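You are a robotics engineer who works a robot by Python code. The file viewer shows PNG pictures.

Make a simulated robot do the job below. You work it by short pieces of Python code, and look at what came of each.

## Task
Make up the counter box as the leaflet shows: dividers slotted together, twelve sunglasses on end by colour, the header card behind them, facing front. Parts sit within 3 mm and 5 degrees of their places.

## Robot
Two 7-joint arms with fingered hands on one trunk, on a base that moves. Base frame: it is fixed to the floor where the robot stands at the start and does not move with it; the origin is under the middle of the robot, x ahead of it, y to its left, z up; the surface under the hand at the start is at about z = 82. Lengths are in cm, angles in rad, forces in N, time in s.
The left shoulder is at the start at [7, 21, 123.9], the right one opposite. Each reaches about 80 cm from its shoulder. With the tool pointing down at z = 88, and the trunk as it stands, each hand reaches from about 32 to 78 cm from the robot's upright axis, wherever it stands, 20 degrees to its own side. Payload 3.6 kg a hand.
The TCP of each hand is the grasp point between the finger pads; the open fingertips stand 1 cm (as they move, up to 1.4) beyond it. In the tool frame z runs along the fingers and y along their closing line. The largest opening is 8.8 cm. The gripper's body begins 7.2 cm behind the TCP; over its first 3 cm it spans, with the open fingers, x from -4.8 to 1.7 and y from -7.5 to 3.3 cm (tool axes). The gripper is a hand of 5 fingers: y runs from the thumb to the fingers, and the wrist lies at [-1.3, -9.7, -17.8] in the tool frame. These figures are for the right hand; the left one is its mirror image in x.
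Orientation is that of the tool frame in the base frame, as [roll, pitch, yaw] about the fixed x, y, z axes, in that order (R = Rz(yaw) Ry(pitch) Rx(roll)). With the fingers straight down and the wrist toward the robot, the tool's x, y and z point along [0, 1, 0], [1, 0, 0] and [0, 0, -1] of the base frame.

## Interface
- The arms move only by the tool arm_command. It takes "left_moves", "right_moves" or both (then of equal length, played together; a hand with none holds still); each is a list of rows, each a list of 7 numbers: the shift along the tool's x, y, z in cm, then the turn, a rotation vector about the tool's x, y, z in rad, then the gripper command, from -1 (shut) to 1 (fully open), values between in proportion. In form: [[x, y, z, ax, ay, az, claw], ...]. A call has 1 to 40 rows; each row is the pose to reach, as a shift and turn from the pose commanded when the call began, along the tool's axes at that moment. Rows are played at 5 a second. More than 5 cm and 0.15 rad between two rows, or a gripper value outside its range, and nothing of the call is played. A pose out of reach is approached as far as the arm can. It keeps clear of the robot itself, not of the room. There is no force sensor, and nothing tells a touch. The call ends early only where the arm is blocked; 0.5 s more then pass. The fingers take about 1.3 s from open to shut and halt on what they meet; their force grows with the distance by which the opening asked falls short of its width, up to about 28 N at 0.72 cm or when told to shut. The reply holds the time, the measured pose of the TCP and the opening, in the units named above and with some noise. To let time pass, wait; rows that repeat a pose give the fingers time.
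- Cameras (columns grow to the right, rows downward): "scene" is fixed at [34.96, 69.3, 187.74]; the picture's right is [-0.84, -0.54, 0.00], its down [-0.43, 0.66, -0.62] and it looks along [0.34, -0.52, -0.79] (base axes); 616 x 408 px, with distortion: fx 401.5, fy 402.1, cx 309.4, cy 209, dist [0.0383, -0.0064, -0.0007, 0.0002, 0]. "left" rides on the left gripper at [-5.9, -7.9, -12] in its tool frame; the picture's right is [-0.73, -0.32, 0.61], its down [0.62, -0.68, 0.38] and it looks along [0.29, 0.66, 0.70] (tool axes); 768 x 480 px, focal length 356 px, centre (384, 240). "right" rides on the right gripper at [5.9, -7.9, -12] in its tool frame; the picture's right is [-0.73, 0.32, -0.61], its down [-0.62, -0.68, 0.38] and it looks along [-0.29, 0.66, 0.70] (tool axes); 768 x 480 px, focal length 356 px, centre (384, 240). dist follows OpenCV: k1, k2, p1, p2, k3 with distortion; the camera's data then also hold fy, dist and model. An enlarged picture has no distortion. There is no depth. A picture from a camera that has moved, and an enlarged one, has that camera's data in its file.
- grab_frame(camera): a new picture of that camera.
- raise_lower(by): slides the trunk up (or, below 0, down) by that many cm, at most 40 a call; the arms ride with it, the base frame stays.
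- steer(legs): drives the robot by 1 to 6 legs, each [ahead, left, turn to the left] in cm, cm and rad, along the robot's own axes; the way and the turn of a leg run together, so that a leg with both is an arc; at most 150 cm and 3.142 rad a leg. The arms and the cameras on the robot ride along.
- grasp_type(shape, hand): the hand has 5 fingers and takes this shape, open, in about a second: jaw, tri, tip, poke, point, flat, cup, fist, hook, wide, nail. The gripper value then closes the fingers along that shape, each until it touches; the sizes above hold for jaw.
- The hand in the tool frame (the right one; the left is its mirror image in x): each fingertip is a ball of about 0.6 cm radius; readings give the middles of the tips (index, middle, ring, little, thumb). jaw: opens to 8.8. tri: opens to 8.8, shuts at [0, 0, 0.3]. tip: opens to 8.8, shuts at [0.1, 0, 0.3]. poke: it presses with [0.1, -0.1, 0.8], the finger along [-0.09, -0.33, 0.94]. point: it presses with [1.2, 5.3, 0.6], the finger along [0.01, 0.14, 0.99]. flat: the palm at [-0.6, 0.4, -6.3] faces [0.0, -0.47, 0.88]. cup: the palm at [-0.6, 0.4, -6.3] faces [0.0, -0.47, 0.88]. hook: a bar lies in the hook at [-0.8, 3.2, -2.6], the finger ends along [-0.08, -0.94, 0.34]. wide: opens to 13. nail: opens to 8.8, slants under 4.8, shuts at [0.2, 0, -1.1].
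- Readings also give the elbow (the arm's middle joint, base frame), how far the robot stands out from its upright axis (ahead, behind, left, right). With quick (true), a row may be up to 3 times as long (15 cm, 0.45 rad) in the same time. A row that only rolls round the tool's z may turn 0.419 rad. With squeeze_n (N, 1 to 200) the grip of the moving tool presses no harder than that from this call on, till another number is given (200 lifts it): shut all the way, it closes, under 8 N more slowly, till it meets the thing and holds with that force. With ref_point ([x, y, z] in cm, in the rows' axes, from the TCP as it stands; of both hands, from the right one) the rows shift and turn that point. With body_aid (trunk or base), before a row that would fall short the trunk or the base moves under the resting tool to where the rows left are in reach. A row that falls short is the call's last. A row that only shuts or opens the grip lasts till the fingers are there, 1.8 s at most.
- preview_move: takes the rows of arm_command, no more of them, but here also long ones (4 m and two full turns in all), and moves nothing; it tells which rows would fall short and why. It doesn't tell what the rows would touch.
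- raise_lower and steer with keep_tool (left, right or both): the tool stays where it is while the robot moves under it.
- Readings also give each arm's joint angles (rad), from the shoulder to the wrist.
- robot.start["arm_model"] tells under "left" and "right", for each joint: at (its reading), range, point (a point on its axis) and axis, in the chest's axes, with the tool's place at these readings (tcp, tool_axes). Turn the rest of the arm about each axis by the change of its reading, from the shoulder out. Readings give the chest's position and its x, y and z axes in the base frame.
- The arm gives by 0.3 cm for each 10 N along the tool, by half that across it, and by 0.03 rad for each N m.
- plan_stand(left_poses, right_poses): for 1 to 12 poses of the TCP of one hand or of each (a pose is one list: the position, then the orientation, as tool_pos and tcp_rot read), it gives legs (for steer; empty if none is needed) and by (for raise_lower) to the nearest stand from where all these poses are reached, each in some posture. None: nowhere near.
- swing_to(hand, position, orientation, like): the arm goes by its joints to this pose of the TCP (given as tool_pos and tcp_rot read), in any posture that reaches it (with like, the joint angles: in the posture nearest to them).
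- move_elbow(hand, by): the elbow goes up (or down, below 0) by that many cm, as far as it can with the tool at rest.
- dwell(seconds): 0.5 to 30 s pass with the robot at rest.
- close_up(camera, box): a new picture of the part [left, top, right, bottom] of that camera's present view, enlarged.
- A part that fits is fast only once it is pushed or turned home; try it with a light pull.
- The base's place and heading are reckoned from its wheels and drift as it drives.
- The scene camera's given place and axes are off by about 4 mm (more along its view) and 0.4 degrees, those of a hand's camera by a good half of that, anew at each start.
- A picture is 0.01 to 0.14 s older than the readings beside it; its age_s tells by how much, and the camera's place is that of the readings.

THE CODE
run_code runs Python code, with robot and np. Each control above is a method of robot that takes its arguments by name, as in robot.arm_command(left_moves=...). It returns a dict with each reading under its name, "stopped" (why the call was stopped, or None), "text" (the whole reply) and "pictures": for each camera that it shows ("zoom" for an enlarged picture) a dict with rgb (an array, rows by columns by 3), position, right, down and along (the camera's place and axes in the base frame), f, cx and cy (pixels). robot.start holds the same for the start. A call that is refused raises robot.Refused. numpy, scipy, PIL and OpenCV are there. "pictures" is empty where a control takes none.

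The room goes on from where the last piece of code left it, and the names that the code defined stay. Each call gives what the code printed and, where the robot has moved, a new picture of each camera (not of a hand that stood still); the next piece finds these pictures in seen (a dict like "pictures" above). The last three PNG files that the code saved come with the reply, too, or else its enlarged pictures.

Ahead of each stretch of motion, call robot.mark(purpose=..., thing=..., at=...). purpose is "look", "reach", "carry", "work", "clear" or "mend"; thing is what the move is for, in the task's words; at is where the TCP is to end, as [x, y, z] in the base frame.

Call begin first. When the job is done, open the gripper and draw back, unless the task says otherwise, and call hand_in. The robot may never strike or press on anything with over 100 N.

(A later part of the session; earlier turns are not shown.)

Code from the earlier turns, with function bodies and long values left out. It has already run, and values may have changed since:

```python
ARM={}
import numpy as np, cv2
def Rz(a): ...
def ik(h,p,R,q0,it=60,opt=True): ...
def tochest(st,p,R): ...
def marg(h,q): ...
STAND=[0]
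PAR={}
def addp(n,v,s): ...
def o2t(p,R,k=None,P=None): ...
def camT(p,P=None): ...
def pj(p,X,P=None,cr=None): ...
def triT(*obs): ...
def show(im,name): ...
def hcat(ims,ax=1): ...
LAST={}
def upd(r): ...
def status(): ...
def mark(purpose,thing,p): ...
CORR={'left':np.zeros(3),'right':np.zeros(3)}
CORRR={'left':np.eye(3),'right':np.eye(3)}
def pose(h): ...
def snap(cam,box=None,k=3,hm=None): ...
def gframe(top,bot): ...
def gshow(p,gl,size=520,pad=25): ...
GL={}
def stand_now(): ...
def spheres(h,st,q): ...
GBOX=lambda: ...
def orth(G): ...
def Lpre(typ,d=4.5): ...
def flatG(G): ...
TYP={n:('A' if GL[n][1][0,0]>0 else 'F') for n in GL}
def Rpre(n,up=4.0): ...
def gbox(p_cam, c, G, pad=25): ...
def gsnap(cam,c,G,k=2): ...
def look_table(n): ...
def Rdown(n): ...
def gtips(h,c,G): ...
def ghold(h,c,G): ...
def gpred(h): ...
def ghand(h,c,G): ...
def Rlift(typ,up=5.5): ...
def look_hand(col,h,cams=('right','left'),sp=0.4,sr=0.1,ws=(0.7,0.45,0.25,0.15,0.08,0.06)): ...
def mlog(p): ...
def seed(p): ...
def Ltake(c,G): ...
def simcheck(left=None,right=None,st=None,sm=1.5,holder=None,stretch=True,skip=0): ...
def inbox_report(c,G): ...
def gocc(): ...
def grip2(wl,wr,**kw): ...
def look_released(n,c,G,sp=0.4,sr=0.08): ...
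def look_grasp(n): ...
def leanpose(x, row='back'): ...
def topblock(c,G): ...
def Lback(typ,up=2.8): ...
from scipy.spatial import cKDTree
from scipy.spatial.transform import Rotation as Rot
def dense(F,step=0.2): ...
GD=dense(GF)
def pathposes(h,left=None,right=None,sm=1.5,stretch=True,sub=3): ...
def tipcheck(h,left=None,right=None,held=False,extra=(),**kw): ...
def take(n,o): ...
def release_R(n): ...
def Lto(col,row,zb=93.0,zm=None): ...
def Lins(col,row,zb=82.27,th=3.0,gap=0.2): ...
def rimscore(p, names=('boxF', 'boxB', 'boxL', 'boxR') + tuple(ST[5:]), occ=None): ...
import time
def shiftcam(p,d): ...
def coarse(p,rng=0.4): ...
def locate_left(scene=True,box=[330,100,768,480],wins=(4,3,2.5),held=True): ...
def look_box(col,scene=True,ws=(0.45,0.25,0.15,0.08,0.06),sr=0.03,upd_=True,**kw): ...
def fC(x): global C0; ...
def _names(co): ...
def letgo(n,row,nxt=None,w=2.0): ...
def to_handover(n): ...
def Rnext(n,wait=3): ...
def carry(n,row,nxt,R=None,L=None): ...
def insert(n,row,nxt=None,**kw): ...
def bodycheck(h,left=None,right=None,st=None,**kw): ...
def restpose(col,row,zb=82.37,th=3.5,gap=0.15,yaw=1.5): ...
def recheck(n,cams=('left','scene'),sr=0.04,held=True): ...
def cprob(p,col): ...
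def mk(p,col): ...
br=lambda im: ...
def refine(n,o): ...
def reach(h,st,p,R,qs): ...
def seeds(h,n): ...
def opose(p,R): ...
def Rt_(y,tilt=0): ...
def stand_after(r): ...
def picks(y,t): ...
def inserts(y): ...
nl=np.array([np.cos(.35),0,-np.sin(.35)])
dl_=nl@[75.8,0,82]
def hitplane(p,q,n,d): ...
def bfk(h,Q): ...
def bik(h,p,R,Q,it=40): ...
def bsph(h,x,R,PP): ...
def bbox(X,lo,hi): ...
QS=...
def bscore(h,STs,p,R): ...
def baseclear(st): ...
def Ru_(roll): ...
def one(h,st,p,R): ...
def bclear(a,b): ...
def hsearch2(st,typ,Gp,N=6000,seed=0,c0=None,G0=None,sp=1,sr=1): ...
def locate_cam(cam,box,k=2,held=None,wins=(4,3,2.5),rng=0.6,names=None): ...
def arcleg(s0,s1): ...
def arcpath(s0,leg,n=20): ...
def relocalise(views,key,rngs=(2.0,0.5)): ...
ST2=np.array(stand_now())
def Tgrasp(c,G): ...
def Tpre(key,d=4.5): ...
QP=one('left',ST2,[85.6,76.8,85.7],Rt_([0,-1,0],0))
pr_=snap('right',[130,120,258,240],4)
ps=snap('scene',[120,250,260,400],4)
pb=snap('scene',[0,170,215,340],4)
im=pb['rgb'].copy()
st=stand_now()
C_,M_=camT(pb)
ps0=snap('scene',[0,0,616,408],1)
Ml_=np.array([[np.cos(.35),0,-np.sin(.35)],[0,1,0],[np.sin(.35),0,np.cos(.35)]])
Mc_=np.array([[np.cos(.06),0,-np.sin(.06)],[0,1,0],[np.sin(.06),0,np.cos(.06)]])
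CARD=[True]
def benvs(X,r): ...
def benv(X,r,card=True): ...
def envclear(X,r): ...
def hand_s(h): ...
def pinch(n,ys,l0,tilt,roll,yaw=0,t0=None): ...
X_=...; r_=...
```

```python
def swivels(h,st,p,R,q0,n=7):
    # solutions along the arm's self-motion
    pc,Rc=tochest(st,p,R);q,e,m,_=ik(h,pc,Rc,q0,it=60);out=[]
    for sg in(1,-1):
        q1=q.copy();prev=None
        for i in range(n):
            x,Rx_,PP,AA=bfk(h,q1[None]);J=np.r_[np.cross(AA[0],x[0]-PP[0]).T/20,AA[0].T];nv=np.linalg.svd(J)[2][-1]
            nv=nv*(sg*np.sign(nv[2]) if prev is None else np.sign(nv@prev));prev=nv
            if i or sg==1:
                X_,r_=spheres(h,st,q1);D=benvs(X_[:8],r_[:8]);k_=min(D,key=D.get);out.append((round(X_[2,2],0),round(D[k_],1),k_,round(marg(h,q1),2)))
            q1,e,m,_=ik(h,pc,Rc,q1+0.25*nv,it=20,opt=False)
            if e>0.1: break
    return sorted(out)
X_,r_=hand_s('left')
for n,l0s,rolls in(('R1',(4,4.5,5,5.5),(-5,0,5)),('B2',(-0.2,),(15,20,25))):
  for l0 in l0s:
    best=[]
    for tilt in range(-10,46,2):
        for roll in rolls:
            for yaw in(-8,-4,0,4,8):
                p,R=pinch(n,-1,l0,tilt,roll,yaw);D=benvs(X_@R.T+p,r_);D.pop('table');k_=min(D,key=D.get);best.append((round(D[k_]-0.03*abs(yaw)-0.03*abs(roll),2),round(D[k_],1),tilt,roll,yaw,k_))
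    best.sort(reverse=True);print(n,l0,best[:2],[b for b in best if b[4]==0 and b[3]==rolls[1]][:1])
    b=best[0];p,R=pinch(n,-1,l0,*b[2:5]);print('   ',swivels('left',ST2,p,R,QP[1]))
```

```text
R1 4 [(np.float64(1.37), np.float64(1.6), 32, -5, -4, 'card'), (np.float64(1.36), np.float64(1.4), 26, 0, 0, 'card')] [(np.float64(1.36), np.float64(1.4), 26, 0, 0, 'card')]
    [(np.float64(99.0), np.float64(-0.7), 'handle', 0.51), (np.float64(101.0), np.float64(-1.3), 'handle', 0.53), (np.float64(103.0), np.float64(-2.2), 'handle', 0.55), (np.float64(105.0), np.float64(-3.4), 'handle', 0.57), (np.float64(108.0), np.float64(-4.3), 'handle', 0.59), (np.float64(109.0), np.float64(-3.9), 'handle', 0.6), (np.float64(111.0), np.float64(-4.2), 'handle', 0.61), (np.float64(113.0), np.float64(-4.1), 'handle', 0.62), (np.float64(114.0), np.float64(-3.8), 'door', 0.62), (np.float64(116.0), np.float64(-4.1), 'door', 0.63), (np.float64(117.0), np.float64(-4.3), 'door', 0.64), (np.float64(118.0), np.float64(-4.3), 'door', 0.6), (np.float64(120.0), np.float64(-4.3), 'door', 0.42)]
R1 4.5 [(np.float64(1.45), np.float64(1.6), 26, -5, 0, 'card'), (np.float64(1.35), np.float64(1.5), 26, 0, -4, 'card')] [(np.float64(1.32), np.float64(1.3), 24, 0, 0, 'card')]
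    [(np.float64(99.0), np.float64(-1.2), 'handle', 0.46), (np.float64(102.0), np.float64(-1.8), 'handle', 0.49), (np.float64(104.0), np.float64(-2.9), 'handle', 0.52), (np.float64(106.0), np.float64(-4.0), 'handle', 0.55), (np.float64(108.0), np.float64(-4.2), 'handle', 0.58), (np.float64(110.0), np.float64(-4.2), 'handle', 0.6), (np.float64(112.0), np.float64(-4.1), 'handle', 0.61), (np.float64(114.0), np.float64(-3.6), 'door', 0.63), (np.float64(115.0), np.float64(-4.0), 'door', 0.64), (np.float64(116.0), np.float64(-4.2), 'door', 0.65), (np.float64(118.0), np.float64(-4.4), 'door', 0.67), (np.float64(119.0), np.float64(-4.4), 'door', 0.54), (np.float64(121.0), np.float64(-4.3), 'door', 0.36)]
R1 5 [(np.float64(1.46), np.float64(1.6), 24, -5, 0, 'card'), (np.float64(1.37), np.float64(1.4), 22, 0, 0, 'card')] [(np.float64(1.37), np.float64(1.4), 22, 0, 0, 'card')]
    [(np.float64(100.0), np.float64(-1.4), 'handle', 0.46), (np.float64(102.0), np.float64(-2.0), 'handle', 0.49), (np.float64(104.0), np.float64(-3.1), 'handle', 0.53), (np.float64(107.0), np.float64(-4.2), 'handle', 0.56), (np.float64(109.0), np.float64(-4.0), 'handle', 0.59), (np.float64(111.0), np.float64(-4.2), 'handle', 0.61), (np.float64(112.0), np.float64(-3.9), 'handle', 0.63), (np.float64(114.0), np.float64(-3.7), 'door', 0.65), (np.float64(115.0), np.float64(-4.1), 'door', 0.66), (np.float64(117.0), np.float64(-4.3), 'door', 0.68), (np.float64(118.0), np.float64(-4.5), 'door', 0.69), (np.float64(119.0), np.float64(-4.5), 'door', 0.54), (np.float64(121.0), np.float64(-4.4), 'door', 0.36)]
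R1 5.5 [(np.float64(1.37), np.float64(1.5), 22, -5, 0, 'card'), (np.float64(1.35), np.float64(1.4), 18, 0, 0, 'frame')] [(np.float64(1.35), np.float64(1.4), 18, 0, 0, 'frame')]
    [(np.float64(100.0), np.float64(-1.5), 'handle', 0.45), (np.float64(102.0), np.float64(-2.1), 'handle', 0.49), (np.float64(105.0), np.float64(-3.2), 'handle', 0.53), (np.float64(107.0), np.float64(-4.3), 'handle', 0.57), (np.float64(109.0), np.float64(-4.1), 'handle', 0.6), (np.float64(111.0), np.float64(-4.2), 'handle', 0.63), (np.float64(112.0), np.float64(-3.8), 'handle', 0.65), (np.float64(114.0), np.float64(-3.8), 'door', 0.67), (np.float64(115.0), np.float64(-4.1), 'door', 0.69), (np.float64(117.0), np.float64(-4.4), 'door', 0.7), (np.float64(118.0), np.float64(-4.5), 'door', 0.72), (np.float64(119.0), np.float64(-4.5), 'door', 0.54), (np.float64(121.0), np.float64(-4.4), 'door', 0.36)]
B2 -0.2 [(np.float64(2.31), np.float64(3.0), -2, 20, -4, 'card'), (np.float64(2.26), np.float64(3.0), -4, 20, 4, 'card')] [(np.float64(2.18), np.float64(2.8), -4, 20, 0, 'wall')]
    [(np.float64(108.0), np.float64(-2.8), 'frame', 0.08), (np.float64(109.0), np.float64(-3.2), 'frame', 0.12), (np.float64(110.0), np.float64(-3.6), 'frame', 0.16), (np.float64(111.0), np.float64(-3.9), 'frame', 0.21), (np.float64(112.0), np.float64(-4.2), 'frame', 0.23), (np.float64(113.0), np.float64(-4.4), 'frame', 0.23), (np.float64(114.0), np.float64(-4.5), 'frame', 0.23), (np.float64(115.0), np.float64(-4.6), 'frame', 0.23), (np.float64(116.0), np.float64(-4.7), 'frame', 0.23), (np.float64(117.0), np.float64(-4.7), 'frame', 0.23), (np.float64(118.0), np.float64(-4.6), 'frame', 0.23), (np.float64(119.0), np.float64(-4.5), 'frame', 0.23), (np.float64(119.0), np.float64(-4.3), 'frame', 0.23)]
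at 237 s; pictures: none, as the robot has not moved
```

```python
print('now',[round(envclear(*spheres(h,stand_now(),np.array(LAST[h+'_joint angles']))),1) for h in('left','right')])
def baseclear(st):
    M=Rz(st[2])[:2,:2];f=lambda P_:(np.linalg.norm(np.maximum(0,np.abs((np.array(P_,float)-st[:2])@M)-22.0),axis=1)-5.0).min()
    leg=f([[42,75.5],[46,75.5],[42,80],[46,80],[88,80],[88,76],[-2,168]]);cs=np.array([[1,1],[1,-1],[-1,1],[-1,-1]])*22.@M.T+st[:2]
    col=bbox(np.array([st[0],st[1]]),[39,-200],[95,81.6])-14;shelf=bbox(cs,[62,-200],[95,80]).min()-5
    return min(leg,83-cs[:,0].max()-5,col,shelf)
GRASPS={}
for h in('left','right'):
    X_,r_=hand_s(h)
    for n in('R1','B2'):
        out=[]
        for ys in(-1,1):
            for l0 in np.array([0,3,5.3])*np.sign(-GL[n][1][0,1]):
                for roll in(-25,-20,-10,0,10,20,25):
                    for tilt in range(-15,56,5):
                        p,R=pinch(n,ys,l0,tilt,roll);D=benvs(X_@R.T+p,r_);D.pop('table');out.append((min(D.values())-0.02*abs(roll),ys,l0,tilt,roll))
        out.sort(reverse=True);sel=[]
        for o_ in out:
            if o_[0]>0.5 and all(not(o_[1]==s[1] and o_[2]==s[2] and abs(o_[4]-s[4])<15 and abs(o_[3]-s[3])<15) for s in sel): sel.append(o_)
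        GRASPS[h,n]=sel[:6];print(h,n,np.round(sel[:6],1).tolist())
STs=np.array([(a,b,c,z) for a in range(4,56,5) for b in range(30,135,6) for c in range(-90,76,15) for z in(116,125,134,140)],float)
STs=STs[[baseclear(s)>3 for s in STs]];print(len(STs));t0=time.time()
def bscore(h,STs,p,R,k0=7):
    STs=np.array(STs,float);M=Rot.from_euler('z',STs[:,2:3],degrees=True).as_matrix();o_=STs[:,[0,1,3]]
    pc=np.einsum('nji,nj->ni',M,p-o_);Rc=M.transpose(0,2,1)@R;best=np.full(len(STs),-9.);BC=np.zeros(len(STs));BQ=np.zeros((len(STs),7))
    near=np.linalg.norm(pc+Rc@[1.3*(1 if h=='left' else -1),-9.7,-17.8]-ARM[h]['pt'][1],axis=1)<60
    if not near.any(): return best,BC,BQ
    ix=np.nonzero(near)[0]
    for q0 in QS[h]:
        Q,err,m,x,Rx_,PP=bik(h,pc[ix],Rc[ix],np.tile(q0,(len(ix),1)));X_,r_=bsph(h,x,Rx_,PP);X_=np.einsum('nij,nkj->nki',M[ix],X_)+o_[ix,None]
        ca=benv(X_[:,:k0],r_[:k0]);s=np.where(err<0.15,np.minimum(m,ca/10),-9);b=s>best[ix];best[ix[b]]=s[b];BC[ix[b]]=ca[b];BQ[ix[b]]=Q[b]
    return best,BC,BQ
RES={}
for (h,n),sel in GRASPS.items():
    RES[h,n]=np.array([bscore(h,STs,*pinch(n,*g[1:]))[0] for g in sel]);print(h,n,(RES[h,n]>0.1).sum(1),round(time.time()-t0))
```

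```text
now [-1.0, 32.7]
left R1 [[1.9, -1.0, 3.0, 40.0, -20.0], [1.8, 1.0, 5.3, -5.0, -10.0], [1.5, -1.0, 0.0, 55.0, -10.0], [1.4, -1.0, 5.3, 20.0, 0.0], [1.4, 1.0, 0.0, 10.0, -10.0], [1.4, 1.0, 3.0, 0.0, -10.0]]
left B2 [[2.1, -1.0, -0.0, 0.0, 20.0], [1.8, -1.0, -3.0, -15.0, 20.0], [1.7, 1.0, -3.0, 0.0, -25.0], [1.4, 1.0, -0.0, 10.0, -25.0], [1.1, 1.0, -5.3, -10.0, -25.0], [0.5, -1.0, -5.3, -15.0, 10.0]]
right R1 [[1.4, 1.0, 0.0, 0.0, -10.0], [1.3, 1.0, 5.3, -15.0, -10.0], [1.3, 1.0, 3.0, -10.0, -10.0], [0.8, -1.0, 0.0, 50.0, -25.0], [0.7, -1.0, 0.0, 50.0, -10.0]]
right B2 [[1.8, -1.0, -0.0, 5.0, 20.0], [1.5, -1.0, -3.0, 0.0, 20.0], [1.3, -1.0, -5.3, -15.0, 20.0], [1.1, -1.0, -3.0, -15.0, 20.0], [0.8, 1.0, -0.0, -5.0, -25.0]]
3440
left R1 [459 143 430 272  97 146] 8
left B2 [ 81  34 185 135 175  26] 13
right R1 [158 121 119 583 680] 19
right B2 [279 309 267 199 146] 24
at 237 s; pictures: none, as the robot has not moved
```

```python
X_,r_=spheres('left',stand_now(),np.array(LAST['left_joint angles']));print(X_[:8].round(1).tolist(),{k_:round(float(v),1) for k_,v in benvs(X_,r_).items()},o2t(np.array(LAST['left_elbow']),np.eye(3))[0],LAST['stands out'])
for h in('left','right'):
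    for yi in(-1,1):
        RES[h,'insR',yi]=np.min([bscore(h,STs,np.array(p),Rt_([0,yi,0],3))[0] for p in([51,76.3,96],[51,76.3,107])],0)
        RES[h,'insB',yi]=np.min([bscore(h,STs,np.array(p),Rt_([0,yi,0],3))[0] for p in([45.6,61.9,96],[45.6,61.9,107])],0)
def top(s,extra,n=4):
    return [(STs[i].astype(int).tolist(),round(float(s[i]),2),[int(e[:,i].argmax()) for e in extra]) for i in np.argsort(-s)[:n] if s[i]>-0.1]
for ph,ih in(('right','left'),('left','right')):
    print(ph,'both picks',top(np.minimum(RES[ph,'R1'].max(0),RES[ph,'B2'].max(0)),[RES[ph,'R1'],RES[ph,'B2']]))
    for yi in(-1,1):
        sR=np.minimum(RES[ph,'R1'].max(0),RES[ih,'insR',yi]);sB=np.minimum(RES[ph,'B2'].max(0),RES[ih,'insB',yi])
        print(ph,ih,yi,'\n  R',top(sR,[RES[ph,'R1']]),'\n  B',top(sB,[RES[ph,'B2']]),'\n  both',top(np.minimum(sR,sB),[RES[ph,'R1'],RES[ph,'B2']]))
```

```text
[[65.5, 109.3, 126.5], [72.0, 105.3, 127.6], [78.5, 101.4, 128.7], [73.2, 98.8, 128.4], [68.0, 96.3, 128.0], [62.7, 93.7, 127.7], [57.5, 91.2, 127.4], [52.2, 88.6, 127.0]] {'leaf': 31.6, 'leafback': 33.9, 'table': 28.5, 'rack': 25.9, 'box': 18.2, 'pairs': 14.4, 'frame': 6.6, 'door': -1.0, 'handle': 17.3, 'wall': 10.0, 'card': 18.9} [ 78.69 101.43 128.74] [49.9, 26.7, 48.3, 58.3]
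right both picks [([34, 114, 30, 125], 0.46, [3, 2]), ([34, 114, 30, 134], 0.46, [4, 2]), ([44, 114, 15, 125], 0.46, [3, 2]), ([39, 114, 30, 125], 0.46, [3, 2])]
right left -1 
  R [([34, 120, -45, 116], 0.33, [3]), ([34, 120, -45, 125], 0.31, [4]), ([39, 126, -60, 116], 0.29, [4]), ([44, 120, -60, 116], 0.29, [3])] 
  B [([19, 54, 60, 140], 0.25, [1]), ([19, 54, 60, 134], 0.24, [2]), ([19, 48, 60, 134], 0.22, [1]), ([14, 60, 45, 125], 0.2, [0])] 
  both [([19, 54, 60, 125], 0.08, [4, 2]), ([19, 54, 60, 134], -0.02, [1, 2]), ([14, 54, 60, 125], -0.04, [1, 0]), ([14, 60, 45, 116], -0.08, [1, 0])]
right left 1 
  R [] 
  B [] 
  both []
left both picks [([14, 60, -60, 116], 0.44, [2, 0]), ([9, 72, -75, 116], 0.42, [3, 0]), ([19, 54, -60, 134], 0.37, [5, 4]), ([19, 48, -60, 134], 0.37, [5, 2])]
left right -1 
  R [([49, 132, -90, 116], 0.37, [2]), ([49, 126, -90, 116], 0.36, [2]), ([44, 120, -90, 116], 0.34, [2]), ([44, 132, -75, 116], 0.34, [2])] 
  B [([44, 120, -90, 116], 0.22, [4]), ([49, 126, -90, 116], 0.17, [4]), ([44, 114, -90, 116], 0.17, [4]), ([44, 120, -90, 125], 0.17, [2])] 
  both [([44, 120, -90, 116], 0.22, [2, 4]), ([49, 126, -90, 116], 0.17, [2, 4]), ([44, 114, -90, 116], 0.17, [2, 4]), ([44, 120, -90, 125], 0.17, [5, 2])]
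left right 1 
  R [([9, 84, -30, 125], 0.48, [0]), ([9, 78, -15, 116], 0.48, [0]), ([9, 84, -15, 116], 0.46, [0]), ([14, 96, -30, 125], 0.46, [2])] 
  B [([19, 54, -30, 125], 0.26, [1]), ([19, 54, -30, 134], 0.25, [4]), ([19, 54, -30, 140], 0.24, [4]), ([19, 54, -30, 116], 0.19, [0])] 
  both [([29, 108, -60, 134], -0.02, [0, 3])]
at 237 s; pictures: none, as the robot has not moved
```

```python
def gobst(names): return cKDTree(np.vstack([GD@flatG(GL[n][1]).T+GL[n][0] for n in names]))
TR_=gobst(['R1','B2']);TRB=gobst(['B2'])
for h in('left','right'):
    X_,r_=hand_s(h)
    for n in('R1','B2'):
        out=[]
        for ys in(-1,1):
            for l0 in np.array([0,3,5.3])*np.sign(-GL[n][1][0,1]):
                for roll in(-25,-20,-15,-10,0,10,15,20,25):
                    for tilt in range(-15,56,5):
                        p,R=pinch(n,ys,l0,tilt,roll);Y_=X_@R.T+p;D=benvs(Y_,r_);D.pop('table');g_=((TR_ if n=='R1' else TRB).query(Y_)[0]-r_).min()
                        if g_>0.15: out.append((min(D.values())-0.02*abs(roll),ys,l0,tilt,roll))
        out.sort(reverse=True);sel=[]
        for o_ in out:
            if o_[0]>0.7 and all(not(o_[1]==s[1] and o_[2]==s[2] and abs(o_[4]-s[4])<15 and abs(o_[3]-s[3])<15) for s in sel): sel.append(o_)
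        GRASPS[h,n]=sel[:6]
        RES[h,n]=np.array([bscore(h,STs,*pinch(n,*g[1:]))[0] for g in sel[:6]])
        oh='left' if h=='right' else 'right'
        for g,s in zip(sel[:6],RES[h,n]):
            print(h,n,np.round(g,1).tolist(),'alone',[x[:2] for x in top(s,[],2)],'with insertion',{yi:[x[:2] for x in top(np.minimum(s,RES[oh,'ins'+n[0],yi]),[],1)] for yi in(-1,1)})
```

```text
left R1 [1.9, -1.0, 3.0, 40.0, -20.0] alone [([19, 48, -15, 116], 0.66), ([4, 66, -45, 116], 0.57)] with insertion {-1: [([49, 126, -90, 116], 0.34)], 1: [([9, 84, -30, 125], 0.48)]}
left R1 [1.8, 1.0, 5.3, -5.0, -10.0] alone [([19, 54, -60, 134], 0.35), ([19, 48, -60, 134], 0.35)] with insertion {-1: [([44, 120, -90, 134], 0.2)], 1: [([39, 114, -75, 134], 0.12)]}
left R1 [1.5, -1.0, 0.0, 55.0, -10.0] alone [([14, 54, -30, 116], 0.7), ([19, 48, -15, 116], 0.69)] with insertion {-1: [([49, 132, -90, 116], 0.37)], 1: [([9, 78, -15, 116], 0.48)]}
left R1 [1.4, -1.0, 5.3, 20.0, 0.0] alone [([14, 54, -30, 116], 0.47), ([4, 66, -45, 116], 0.47)] with insertion {-1: [([14, 102, -30, 125], 0.13)], 1: [([9, 78, -15, 116], 0.37)]}
left R1 [1.4, 1.0, 0.0, 10.0, -10.0] alone [([19, 48, -60, 134], 0.33), ([19, 42, -60, 134], 0.29)] with insertion {-1: [([49, 126, -90, 125], 0.17)], 1: [([44, 114, -90, 140], 0.12)]}
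left R1 [1.4, 1.0, 3.0, 0.0, -10.0] alone [([19, 54, -60, 134], 0.37), ([19, 48, -60, 134], 0.37)] with insertion {-1: [([44, 120, -90, 134], 0.21)], 1: [([39, 114, -75, 134], 0.13)]}
left B2 [2.1, -1.0, -0.0, 0.0, 20.0] alone [([14, 60, -60, 116], 0.48), ([14, 60, -75, 125], 0.48)] with insertion {-1: [([19, 102, -60, 125], -0.04)], 1: [([19, 54, -30, 134], 0.24)]}
left B2 [1.9, -1.0, -3.0, -15.0, 15.0] alone [([19, 54, -60, 116], 0.35), ([19, 48, -60, 125], 0.31)] with insertion {-1: [], 1: [([14, 60, -45, 125], 0.14)]}
left B2 [1.7, 1.0, -3.0, 0.0, -25.0] alone [([19, 54, -60, 134], 0.42), ([19, 48, -60, 134], 0.42)] with insertion {-1: [([44, 120, -90, 116], 0.17)], 1: [([19, 54, -30, 134], 0.19)]}
left B2 [1.4, 1.0, -0.0, 10.0, -25.0] alone [([19, 48, -60, 134], 0.38), ([19, 48, -60, 140], 0.35)] with insertion {-1: [([49, 126, -90, 134], 0.16)], 1: [([14, 60, -45, 134], 0.11)]}
left B2 [1.1, 1.0, -5.3, -10.0, -25.0] alone [([19, 54, -60, 134], 0.44), ([19, 54, -60, 140], 0.43)] with insertion {-1: [([44, 120, -90, 116], 0.22)], 1: [([19, 54, -30, 134], 0.25)]}
right R1 [1.4, 1.0, 0.0, 0.0, -10.0] alone [([29, 114, 45, 125], 0.4), ([34, 120, 30, 125], 0.38)] with insertion {-1: [([19, 54, 60, 134], -0.05)], 1: []}
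right R1 [1.3, 1.0, 5.3, -15.0, -10.0] alone [([44, 120, 30, 140], 0.39), ([44, 120, 30, 116], 0.38)] with insertion {-1: [([19, 54, 60, 134], -0.02)], 1: []}
right R1 [1.3, 1.0, 3.0, -10.0, -10.0] alone [([39, 120, 30, 116], 0.38), ([44, 120, 30, 140], 0.37)] with insertion {-1: [([19, 54, 60, 134], -0.04)], 1: []}
right B2 [2.0, -1.0, -0.0, 5.0, 15.0] alone [([39, 114, 30, 125], 0.39), ([44, 120, 15, 134], 0.38)] with insertion {-1: [([19, 54, 60, 134], 0.18)], 1: []}
right B2 [1.9, -1.0, -3.0, -5.0, 15.0] alone [([44, 114, 15, 140], 0.42), ([44, 114, 15, 125], 0.42)] with insertion {-1: [([19, 54, 60, 134], 0.23)], 1: []}
right B2 [1.9, -1.0, -5.3, -15.0, 15.0] alone [([44, 114, 15, 125], 0.43), ([44, 114, 15, 140], 0.42)] with insertion {-1: [([19, 54, 60, 134], 0.16)], 1: []}
right B2 [0.8, 1.0, -0.0, -5.0, -25.0] alone [([44, 126, 30, 116], 0.38), ([29, 114, 45, 116], 0.37)] with insertion {-1: [], 1: []}
at 237 s; pictures: none, as the robot has not moved
```

```python
ph=snap('scene',[140,250,205,310],6);print(ph['rgb'].shape,np.round(LAST['left_fingertips'],2).tolist())
p0,R0=pose('left');im=cv2.resize(ph['rgb'],None,fx=2,fy=2,interpolation=cv2.INTER_CUBIC);im=br(im)
for y_ in range(-4,7):
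    for z_ in range(-6,2):
        q=pj(ph,(p0+R0@[-0.72,y_,z_])[None])[0]*2;cv2.circle(im,(int(q[0]),int(q[1])),3 if (y_==0 or z_==0) else 2,(255,255,0) if (y_==0 or z_==0) else (255,0,0),-1)
for t_ in LAST['left_fingertips']:
    q=pj(ph,(p0+R0@t_)[None])[0]*2;cv2.circle(im,(int(q[0]),int(q[1])),5,(0,255,0),1)
show(im,'a.png')
```

```text
(411, 616, 3) [[-0.72, 2.43, 0.32], [0.71, 2.32, 0.35], [2.09, -0.64, -4.68], [2.92, -0.66, -5.22], [0.02, -2.37, 0.3]]
at 237 s; pictures: a.png
```

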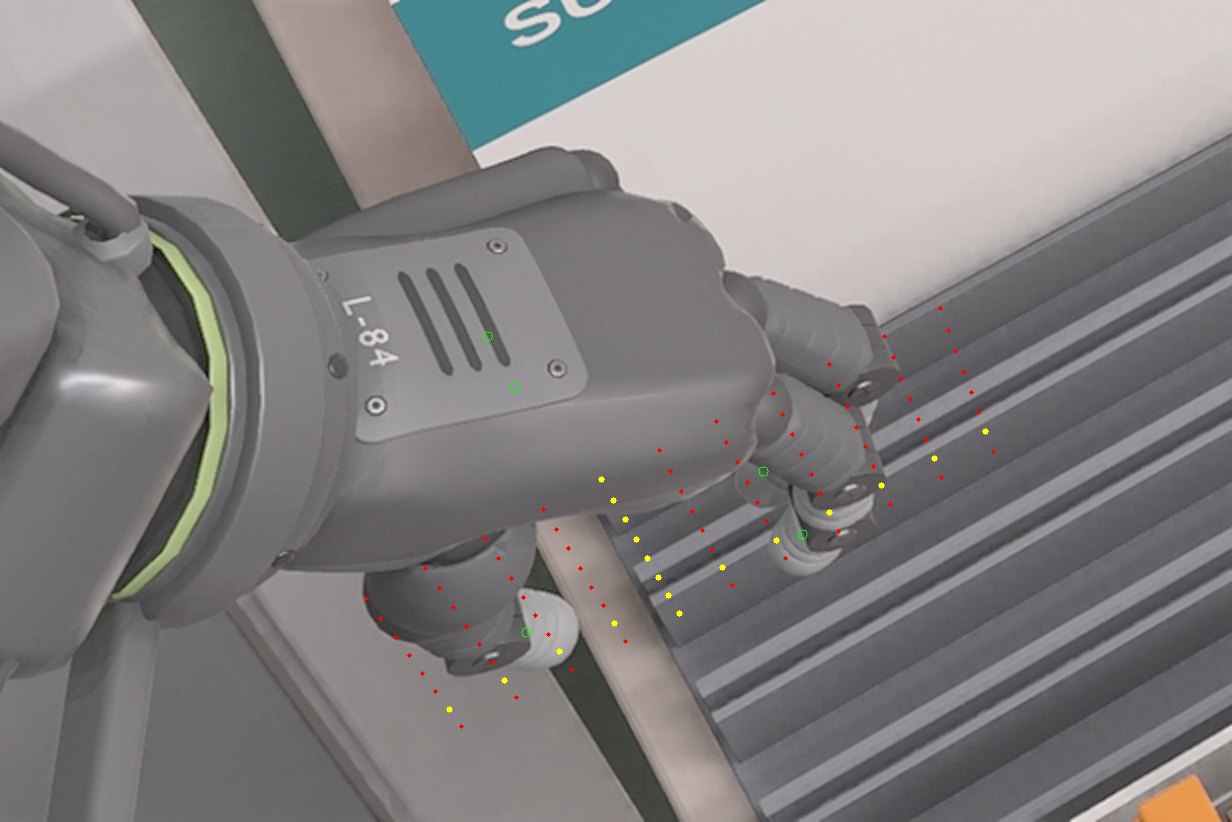

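```python
pa=snap('scene',[400,85,530,200],5);pb=snap('right',[540,0,768,130],3.3);pc=snap('left',[270,0,440,130],4.5)
print(pa['rgb'].shape,pb['rgb'].shape,pc['rgb'].shape)
show(pa['rgb'],'a.png');show(hcat([pb['rgb'],pc['rgb']]),'b.png')
```

```text
(577, 650, 3) (480, 768, 3) (585, 768, 3)
at 237 s; pictures: a.png, b.png
```

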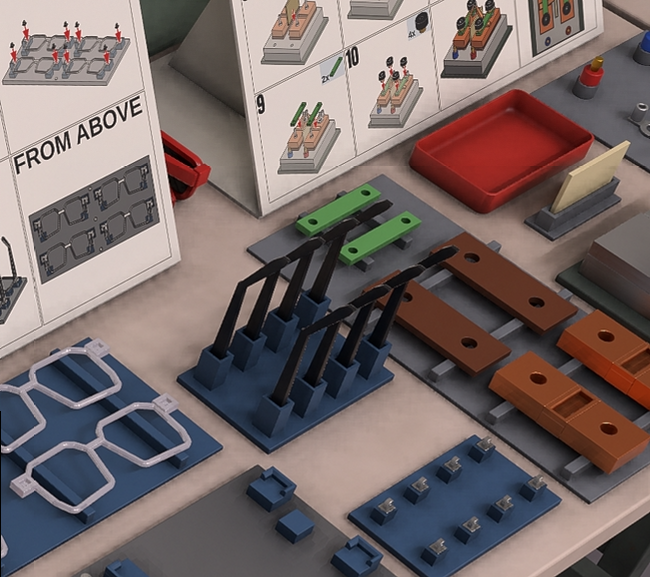

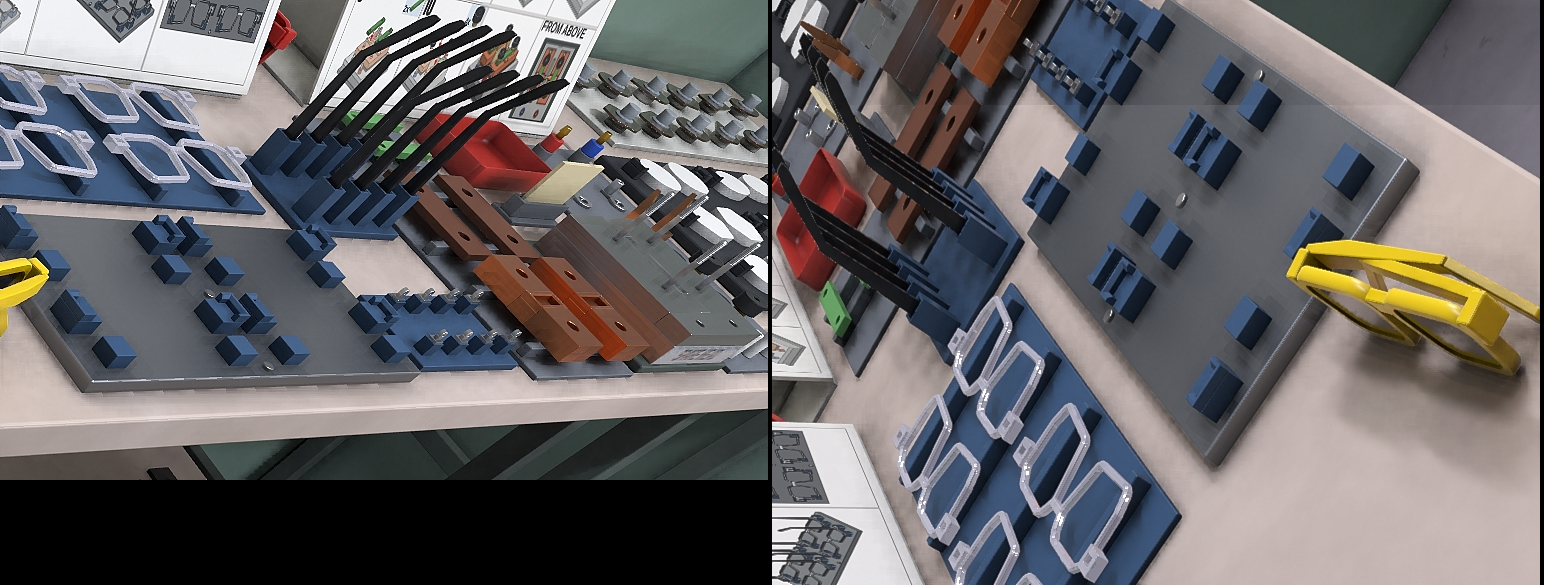

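```python
Z_=[0,0,1]
print('leaflet2 BR',hitplane(pa,[180,262],Z_,82.15),'leaflet3 BL',hitplane(pa,[261,218],Z_,82.15),'l3 back',hitplane(pa,[172,150],Z_,82.15))
print('leaflet2 TR',hitplane(ps0,[423,57],nl,dl_),'TL',hitplane(ps0,[326,99],nl,dl_),'leaflet3 TL',hitplane(ps0,[441,50],nl,dl_),'TR',hitplane(ps0,[517,17],nl,dl_))
print('stand corners',[hitplane(pa,q,Z_,82.4) for q in([178,378],[270,450],[394,377])])
print('tips',triT((pa,390,203),(pb,438,18)),triT((pa,458,250),(pb,566,83)),triT((pa,288,260),(pb,380,28)) )
print('elbows',triT((pa,243,283),(pb,362,52)),triT((pa,303,332),(pb,416,103)))
print('R2 block',triT((pa,202,175),(pb,290,35)))
c,G=gframe(np.array([93.8,-34.4,0]),np.array([79.8,-34.4,0]));c3,G3_=gframe(np.array([79.8,-35.6,0]),np.array([93.8,-35.6,0]))
pa2=snap('scene',[420,100,460,135],6);pb2=snap('right',[605,0,650,30],6)
show(hcat([gshow(pa2,[(c,G)],400,40),gshow(pa2,[(c3,G3_)],400,40),gshow(pb2,[(c,G)],400,40),gshow(pb2,[(c3,G3_)],400,40)]),'a.png');show(hcat([br(pa2['rgb']),br(pb2['rgb'])]),'b.png')
```

```text
leaflet2 BR [ 76.3 -29.9  82.2] leaflet3 BL [ 76.5 -38.9  82.2] l3 back [ 86.4 -39.1  82.2]
leaflet2 TR [ 86.9 -23.8 112.5] TL [ 86.8  16.  112.2] leaflet3 TL [ 86.9 -32.2 112.3] TR [ 87.  -71.9 112.6]
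stand corners [array([ 67.2, -20.5,  82.4]), array([ 58.4, -20.7,  82.4]), array([ 58.4, -33.6,  82.4])]
tips (array([ 66.51, -33.16,  94.05]), [2.4, 2.4]) (array([ 57.34, -32.13,  96.07]), [0.02, 0.02]) (array([ 65.91, -24.34,  93.21]), [1.23, 1.23])
elbows (array([ 65.7 , -21.93,  92.01]), [0.0, 0.0]) (array([ 59.62, -21.59,  92.22]), [0.25, 0.25])
R2 block (array([ 79.68, -34.39,  86.25]), [0.13, 0.13])
at 237 s; pictures: a.png, b.png
```

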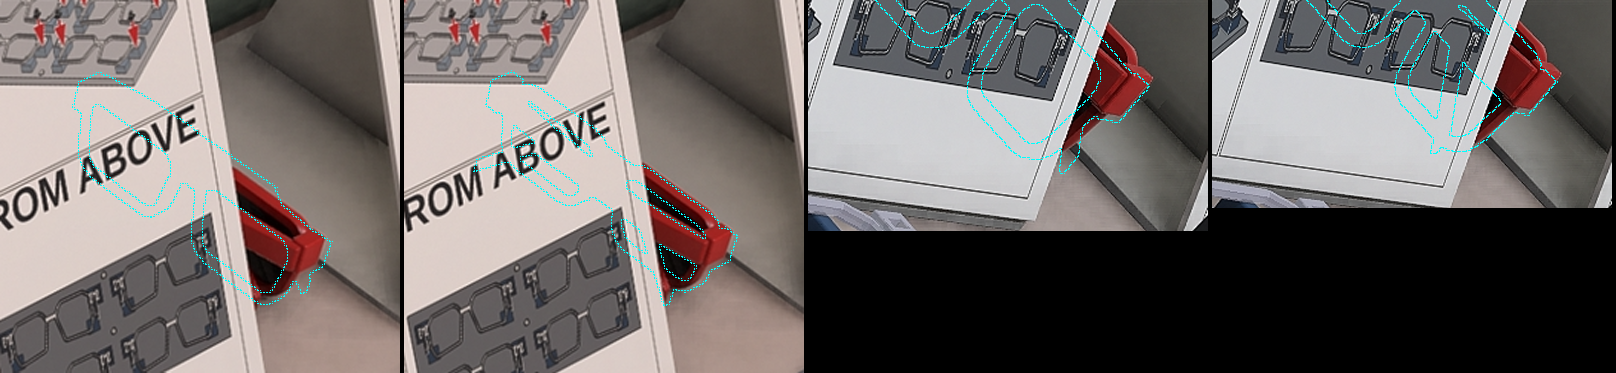

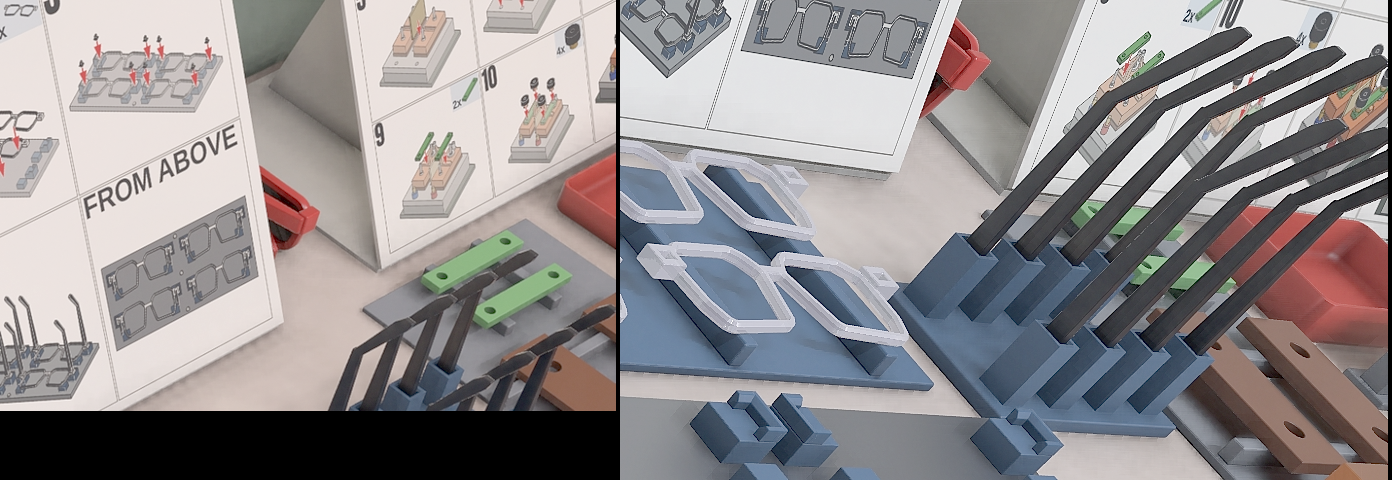

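```python
pl=snap('left',[150,60,330,200],4);pL1=snap('scene',[170,100,340,210],3.5);print(pl['rgb'].shape,pL1['rgb'].shape)
show(hcat([pl['rgb'],pL1['rgb']]),'a.png')
```

```text
(560, 768, 3) (411, 616, 3)
at 237 s; pictures: a.png
```

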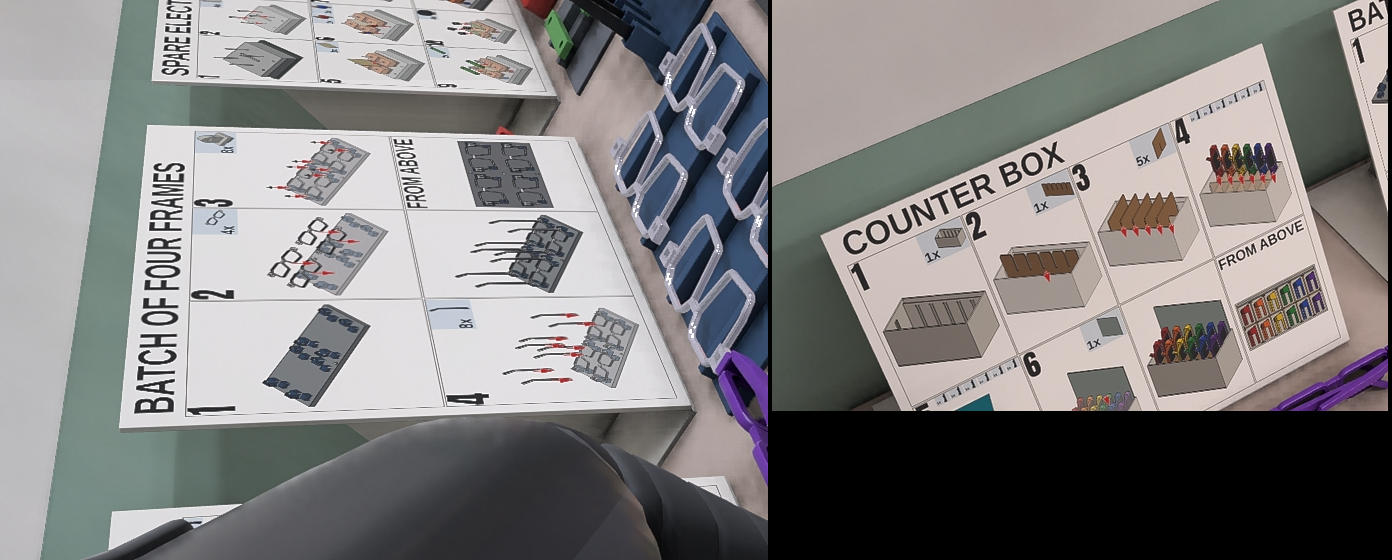

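```python
print('L1 TR',triT((pl,112,512),(pL1,1262-772,44)),'L1 BR',triT((pl,726,477),(pL1,1350-772,339)))
print('L2 TL',triT((pl,120,428),(pL1,1334-772,9)),'L2 TR',triT((pl,148,125),(ps0,423,57)),'L3 TL',triT((pl,151,81),(ps0,441,50)),'L2 BR',triT((pl,575,137),(pa,180,262)),'L3 BL',triT((pl,557,96),(pa,261,218)))
nl=np.array([np.cos(.54),0,-np.sin(.54)]);dl_=nl@[76,0,82.15];print('L1 TL',hitplane(pL1,[820-772,235],nl,dl_))
pb=snap('scene',[180,195,230,235],6);show(br(pb['rgb']),'a.png');print(pb['rgb'].shape)
```

```text
L1 TR (array([ 90.63,  20.39, 108.31]), [0.03, 0.03]) L1 BR (array([75.57, 20.08, 82.15]), [0.07, 0.07])
L2 TL (array([ 91.1 ,  12.06, 108.26]), [0.05, 0.05]) L2 TR (array([ 91.31, -29.35, 108.37]), [0.09, 0.09]) L3 TL (array([ 91.23, -37.95, 108.39]), [0.05, 0.05]) L2 BR (array([ 76.14, -29.65,  82.39]), [0.02, 0.02]) L3 BL (array([ 76.25, -38.59,  82.42]), [0.03, 0.03])
L1 TL [ 91.1  62.3 107.4]
(411, 616, 3)
at 237 s; pictures: a.png
```

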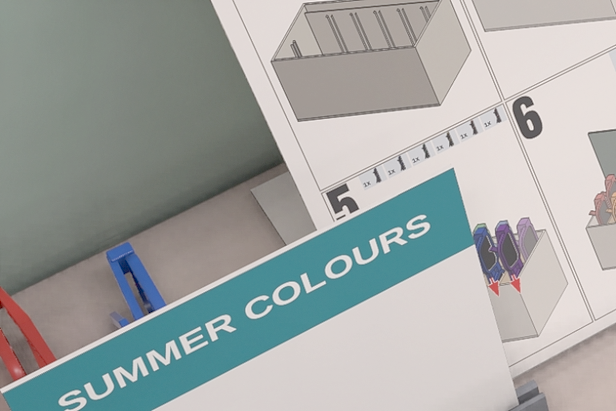

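```python
Ml_=np.array([[np.cos(.524),0,-np.sin(.524)],[0,1,0],[np.sin(.524),0,np.cos(.524)]])
def benvs(X,r):
    Xl=(X-[75.6,0,82.15])@Ml_.T
    D={'leaf':bbox(Xl,[0,20,0],[0.5,62.3,30.2]),'leafback':bbox(Xl,[0,22,0],[12,60,28]),'leaf2':bbox(Xl,[0.4,-29.7,0],[1,12.2,30.3]),'leaf3':bbox(Xl,[0.4,-80,0],[1,-38.3,30.3]),'temples':bbox(X,[57,-35,82],[67,-20.5,96.3]),
       'table':bbox(X,[39,-200,78],[95,81.6,82.3]),'rack':bbox(X,[56.5,56,82],[74,80,85]),'box':bbox(X,[42,56.5,82],[54,78.7,92.6]),'pairs':bbox(X,[47.3,56.5,82],[52.5,75,96.5]),
       'frame':bbox(X,[82.8,83.2,0],[99,89,220]),'door':bbox(X,[84,88,0],[99,190,220]),'handle':bbox(X,[77.5,94.5,100.5],[85,108,104.5]),'wall':np.maximum(0,95-X[...,0])}
    if CARD[0]: D['card']=bbox((X-[72.0,0,82.5])@Mc_.T,[-0.3,57.2,0],[0.3,78.6,20])
    return {k_:(v-r).min(-1) for k_,v in D.items()}
STs=np.array([(a,b,c,z) for a in range(6,28,3) for b in range(36,76,4) for c in range(10,81,10) for z in(122,128,134,140)],float)
STs=STs[[baseclear(s)>2.5 for s in STs]];print(len(STs));RES={}
RES['insR']=np.min([bscore('left',STs,np.array(p),Rt_([0,-1,0],3))[0] for p in([51,76.3,96],[51,76.3,107])],0)
RES['insB']=np.min([bscore('left',STs,np.array(p),Rt_([0,-1,0],3))[0] for p in([45.6,61.9,96],[45.6,61.9,107])],0)
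h='right';X_,r_=hand_s(h)
for n in('R1','B2'):
    out=[]
    for ys in(-1,1):
        for l0 in np.array([0,2.5,5.3])*np.sign(-GL[n][1][0,1]):
            for roll in(-20,-15,-10,-5,0,5,10,15,20):
                for tilt in range(-15,56,5):
                    p,R=pinch(n,ys,l0,tilt,roll);Y_=X_@R.T+p;D=benvs(Y_,r_);D.pop('table');g_=((TR_ if n=='R1' else TRB).query(Y_)[0]-r_).min()
                    if g_>0.15: out.append((min(D.values())-0.03*abs(roll),ys,l0,tilt,roll))
    out.sort(reverse=True);sel=[]
    for o_ in out:
        if o_[0]>0.7 and all(not(o_[1]==s[1] and o_[2]==s[2] and abs(o_[4]-s[4])<10 and abs(o_[3]-s[3])<10) for s in sel): sel.append(o_)
    GRASPS[h,n]=sel[:9];RES[h,n]=np.array([bscore(h,STs,*pinch(n,*g[1:]))[0] for g in sel[:9]])
    for g,s in zip(sel[:9],RES[h,n]): print(h,n,np.round(g,1).tolist(),'with insertion',[x[:2] for x in top(np.minimum(s,RES['ins'+n[0]]),[],2)])
```

```text
1296
right R1 [1.4, 1.0, 0.0, 10.0, -5.0] with insertion [([21, 48, 60, 134], 0.33), ([18, 56, 50, 128], 0.32)]
right R1 [1.3, 1.0, 2.5, -5.0, -5.0] with insertion [([21, 52, 60, 134], 0.2), ([18, 56, 50, 128], 0.19)]
right R1 [1.3, 1.0, 5.3, -15.0, -5.0] with insertion [([21, 52, 60, 134], 0.17), ([18, 56, 50, 128], 0.15)]
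right R1 [1.3, 1.0, 0.0, 0.0, -10.0] with insertion [([21, 52, 60, 134], 0.24), ([18, 52, 60, 128], 0.22)]
right B2 [2.3, -1.0, -0.0, 5.0, 20.0] with insertion [([18, 52, 60, 134], 0.21), ([15, 56, 50, 128], 0.21)]
right B2 [2.2, -1.0, -2.5, -5.0, 20.0] with insertion [([21, 52, 60, 134], 0.27), ([21, 44, 70, 134], 0.24)]
right B2 [2.2, -1.0, -5.3, -10.0, 15.0] with insertion [([21, 52, 60, 134], 0.22), ([21, 48, 70, 134], 0.22)]
right B2 [0.7, 1.0, -0.0, 5.0, -20.0] with insertion [([21, 52, 50, 134], 0.34), ([18, 52, 50, 128], 0.33)]
at 237 s; pictures: none, as the robot has not moved
```

```python
pl0=snap('left',[0,0,768,480],1);pr0=snap('right',[0,0,768,480],1)
for z_ in(15,20,25,30,35): print(z_,hitplane(pr0,[243,216],Z_,z_),hitplane(pr0,[410,194],Z_,z_),hitplane(pl0,[667,391],Z_,z_),hitplane(pl0,[647,370],Z_,z_))
print('right legs',hitplane(ps0,[506,246],Z_,0),hitplane(ps0,[571,182],Z_,0))
GL['R2']=gframe(np.array([79.6,-35.6,0]),np.array([93.6,-35.6,0]));TYP['R2']='F';TRR=gobst(['R2'])
X_,r_=hand_s('right');out=[]
for l0 in(-5.3,-5.8):
  for roll in(-15,-10,-5,0,5,10):
    for tilt in range(0,56,5):
        p,R=pinch('R2',1,l0,tilt,roll);Y_=X_@R.T+p;Y2=np.vstack([Y_,np.array([[-0.2,3.7,-2.4],[-0.2,3.0,-0.7],[0,-2.9,-1.5]])@R.T+p]);D=benvs(Y2,np.r_[r_,1.2,1.1,0.8]);D.pop('table');k_=min(D,key=D.get)
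        if (TRR.query(Y_)[0]-r_).min()>0.15: out.append((round(D[k_]-0.02*abs(roll),2),l0,tilt,roll,k_))
out.sort(reverse=True);print(out[:8],[o_ for o_ in out if o_[3]==0][:6])
```

```text
15 [70.3 72.  15. ] [71.3 10.1 15. ] [61.9 78.  15. ] [62.  72.8 15. ]
20 [67.2 72.4 20. ] [68.1 13.5 20. ] [61.1 78.5 20. ] [61.2 73.5 20. ]
25 [64.1 72.8 25. ] [64.9 16.9 25. ] [60.4 78.9 25. ] [60.5 74.2 25. ]
30 [60.9 73.3 30. ] [61.7 20.3 30. ] [59.6 79.3 30. ] [59.7 74.8 30. ]
35 [57.8 73.7 35. ] [58.5 23.8 35. ] [58.9 79.7 35. ] [59.  75.5 35. ]
right legs [ 46.8 -81.3   0. ] [  55.5 -152.9    0. ]
[(np.float64(0.19), -5.3, 25, 0, 'leaf3'), (np.float64(0.15), -5.3, 30, 0, 'leaf3'), (np.float64(0.09), -5.3, 35, 0, 'leaf3'), (np.float64(0.08), -5.3, 30, 5, 'leaf3'), (np.float64(0.05), -5.3, 40, 0, 'leaf3'), (np.float64(0.04), -5.8, 15, 0, 'leaf3'), (np.float64(0.03), -5.3, 35, 5, 'leaf3'), (np.float64(0.02), -5.3, 20, -5, 'leaf2')] [(np.float64(0.19), -5.3, 25, 0, 'leaf3'), (np.float64(0.15), -5.3, 30, 0, 'leaf3'), (np.float64(0.09), -5.3, 35, 0, 'leaf3'), (np.float64(0.05), -5.3, 40, 0, 'leaf3'), (np.float64(0.04), -5.8, 15, 0, 'leaf3'), (np.float64(0.01), -5.3, 45, 0, 'leaf3')]
at 237 s; pictures: 947_zoom.png, 948_zoom.png
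```

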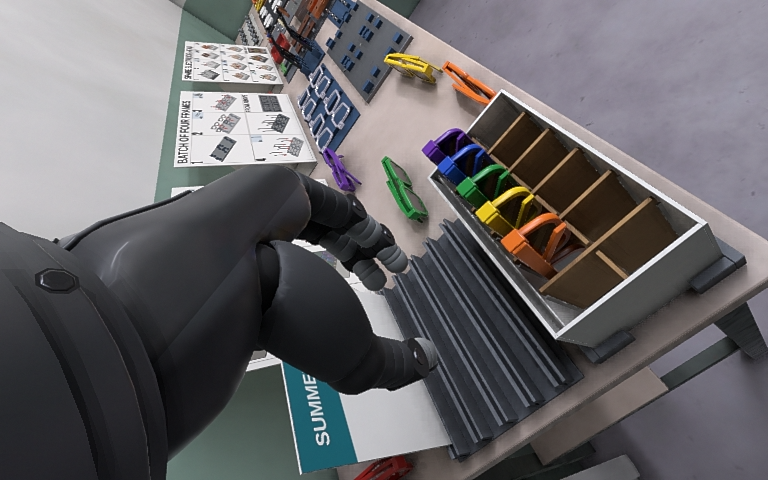

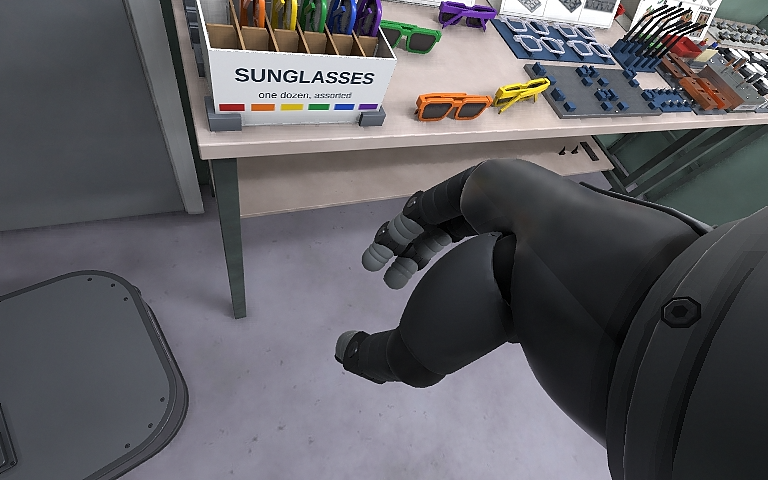

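```python
def baseclear(st):
    M=Rz(st[2])[:2,:2];f=lambda P_:(np.linalg.norm(np.maximum(0,np.abs((np.array(P_,float)-st[:2])@M)-22.0),axis=1)-5.0).min()
    leg=f([[42,75.5],[46,75.5],[42,80],[46,80],[88,80],[88,76],[-2,168],[42,-78],[47,-78]]);cs=np.array([[1,1],[1,-1],[-1,1],[-1,-1]])*22.@M.T+st[:2]
    col=bbox(np.array([st[0],st[1]]),[39,-200],[95,81.6])-14;shelf=bbox(cs,[59,-200],[95,80]).min()-5
    return min(leg,83-cs[:,0].max()-5,col,shelf)
S2s=np.array([(a,b,c,z) for a in range(4,24,3) for b in range(-50,5,4) for c in range(10,71,10) for z in(124,131)],float);S2s=S2s[[baseclear(s)>5 for s in S2s]]
p,R=pinch('R2',1,-5.5,27,0)
sc=np.min([bscore('right',S2s,p+d,R,k0=6)[0] for d in(np.zeros(3),-8*R[:,2],np.array([-12,0,19.]))],0)
for i in np.argsort(-sc)[:10]: print(S2s[i],round(sc[i],2),round(baseclear(S2s[i]),1))
for zz in(131,): 
    m=(S2s[:,3]==zz)&(S2s[:,2]>=40);i=np.nonzero(m)[0][np.argmax(sc[m])];print('best',S2s[i],sc[i])
st=np.array(stand_now());mid=np.array([3,58,22,st[3]]);qL=np.array(LAST['left_joint angles']);qR=np.array(LAST['right_joint angles'])
leg1=arcleg(st,mid)
for s_ in arcpath(st,leg1,24)[[0,1,2,3,5,8,11,14,17,20,23]]: print(s_.round(0),'base %.1f'%baseclear(s_),'L %.1f R %.1f'%(benv(*spheres('left',s_,qL)),benv(*spheres('right',s_,qR))))
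```

```text
[ 10. -14.  30. 124.] 0.59 13.9
[ 16. -10.  10. 124.] 0.58 9.0
[  7. -46.  40. 124.] 0.58 16.0
[ 16.  -6.  20. 124.] 0.58 9.0
[ 13. -42.  20. 124.] 0.58 12.0
[ 13. -10.  20. 124.] 0.57 12.0
[ 19.  -2.  10. 124.] 0.57 6.0
[ 10. -26.  20. 124.] 0.57 15.0
[ 10. -46.  30. 124.] 0.57 13.9
[  4. -46.  50. 124.] 0.57 19.0
best [ 10. -46.  40. 131.] 0.5139053382324459
[ 28. 117. -70. 124.] base 12.8 L 0.9 R 32.3
[ 25. 116. -66. 124.] base 12.8 L 2.9 R 31.8
[ 22. 114. -62. 124.] base 12.8 L 5.1 R 31.2
[ 19. 113. -58. 124.] base 12.9 L 7.5 R 30.4
[ 14. 109. -50. 124.] base 13.0 L 12.5 R 28.5
[  8. 102. -38. 124.] base 13.4 L 15.7 R 25.0
[  3.  94. -26. 124.] base 14.0 L 16.4 R 21.9
[  0.  85. -14. 124.] base 14.7 L 17.1 R 19.4
[ -1.  76.  -2. 124.] base 15.6 L 17.6 R 17.6
[  0.  67.  10. 124.] base 15.7 L 18.0 R 15.6
[  3.  58.  22. 124.] base 15.7 L 18.4 R 14.7
at 237 s; pictures: none, as the robot has not moved
```

```python
SR2=np.array([14,-3,22,st[3]]);leg2=arcleg(mid,SR2)
for s_ in arcpath(mid,leg2,6): print(s_.round(0),'base %.1f'%baseclear(s_),'L %.1f R %.1f'%(benv(*spheres('left',s_,qL)),benv(*spheres('right',s_,qR))))
print(np.min([bscore('right',[SR2],p+d,R,k0=6)[0] for d in(np.zeros(3),-8*R[:,2],np.array([-12,0,19.]))],0))
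mark('reach','red sunglasses between the other leaflets',np.r_[SR2[:2],104]+Rz(22)@[36,-32,0])
r=robot.steer(legs=[leg1,leg2]);upd(r);print(r['stopped'])
addp('st3',PAR['st2'].copy(),np.array([3,3,0.04]));STAND[0]=3
for h in('left','right'): CORR[h][:]=0;CORRR[h]=np.eye(3)
print(np.round(stand_now(),1));status()
```

```text
[  5.  48.  22. 124.] base 17.8 L 14.6 R 22.6
[  7.  38.  22. 124.] base 18.3 L 14.3 R 22.6
[  8.  27.  22. 124.] base 16.5 L 14.3 R 22.6
[ 10.  17.  22. 124.] base 14.7 L 17.8 R 20.6
[ 12.   7.  22. 124.] base 12.8 L 24.4 R 13.3
[ 14.  -3.  22. 124.] base 11.0 L 28.5 R 8.8
[0.44]
None
[ 13.9  -2.2  22.1 124.1]
left [ 50.44  25.7  108.96] y [0.996, 0.09, -0.005] z [-0.019, 0.166, -0.986] w 3.27 q [1.78, 0.836, -1.693, 2.337, 1.033, -1.415, 1.215]
right [ 59.36 -18.03 103.88] y [0.577, 0.809, -0.118] z [-0.329, 0.098, -0.939] w 3.18 q [-0.614, 1.346, 0.644, 2.145, 1.778, -1.187, -0.054]
at 246 s; pictures: scene, right, left
```

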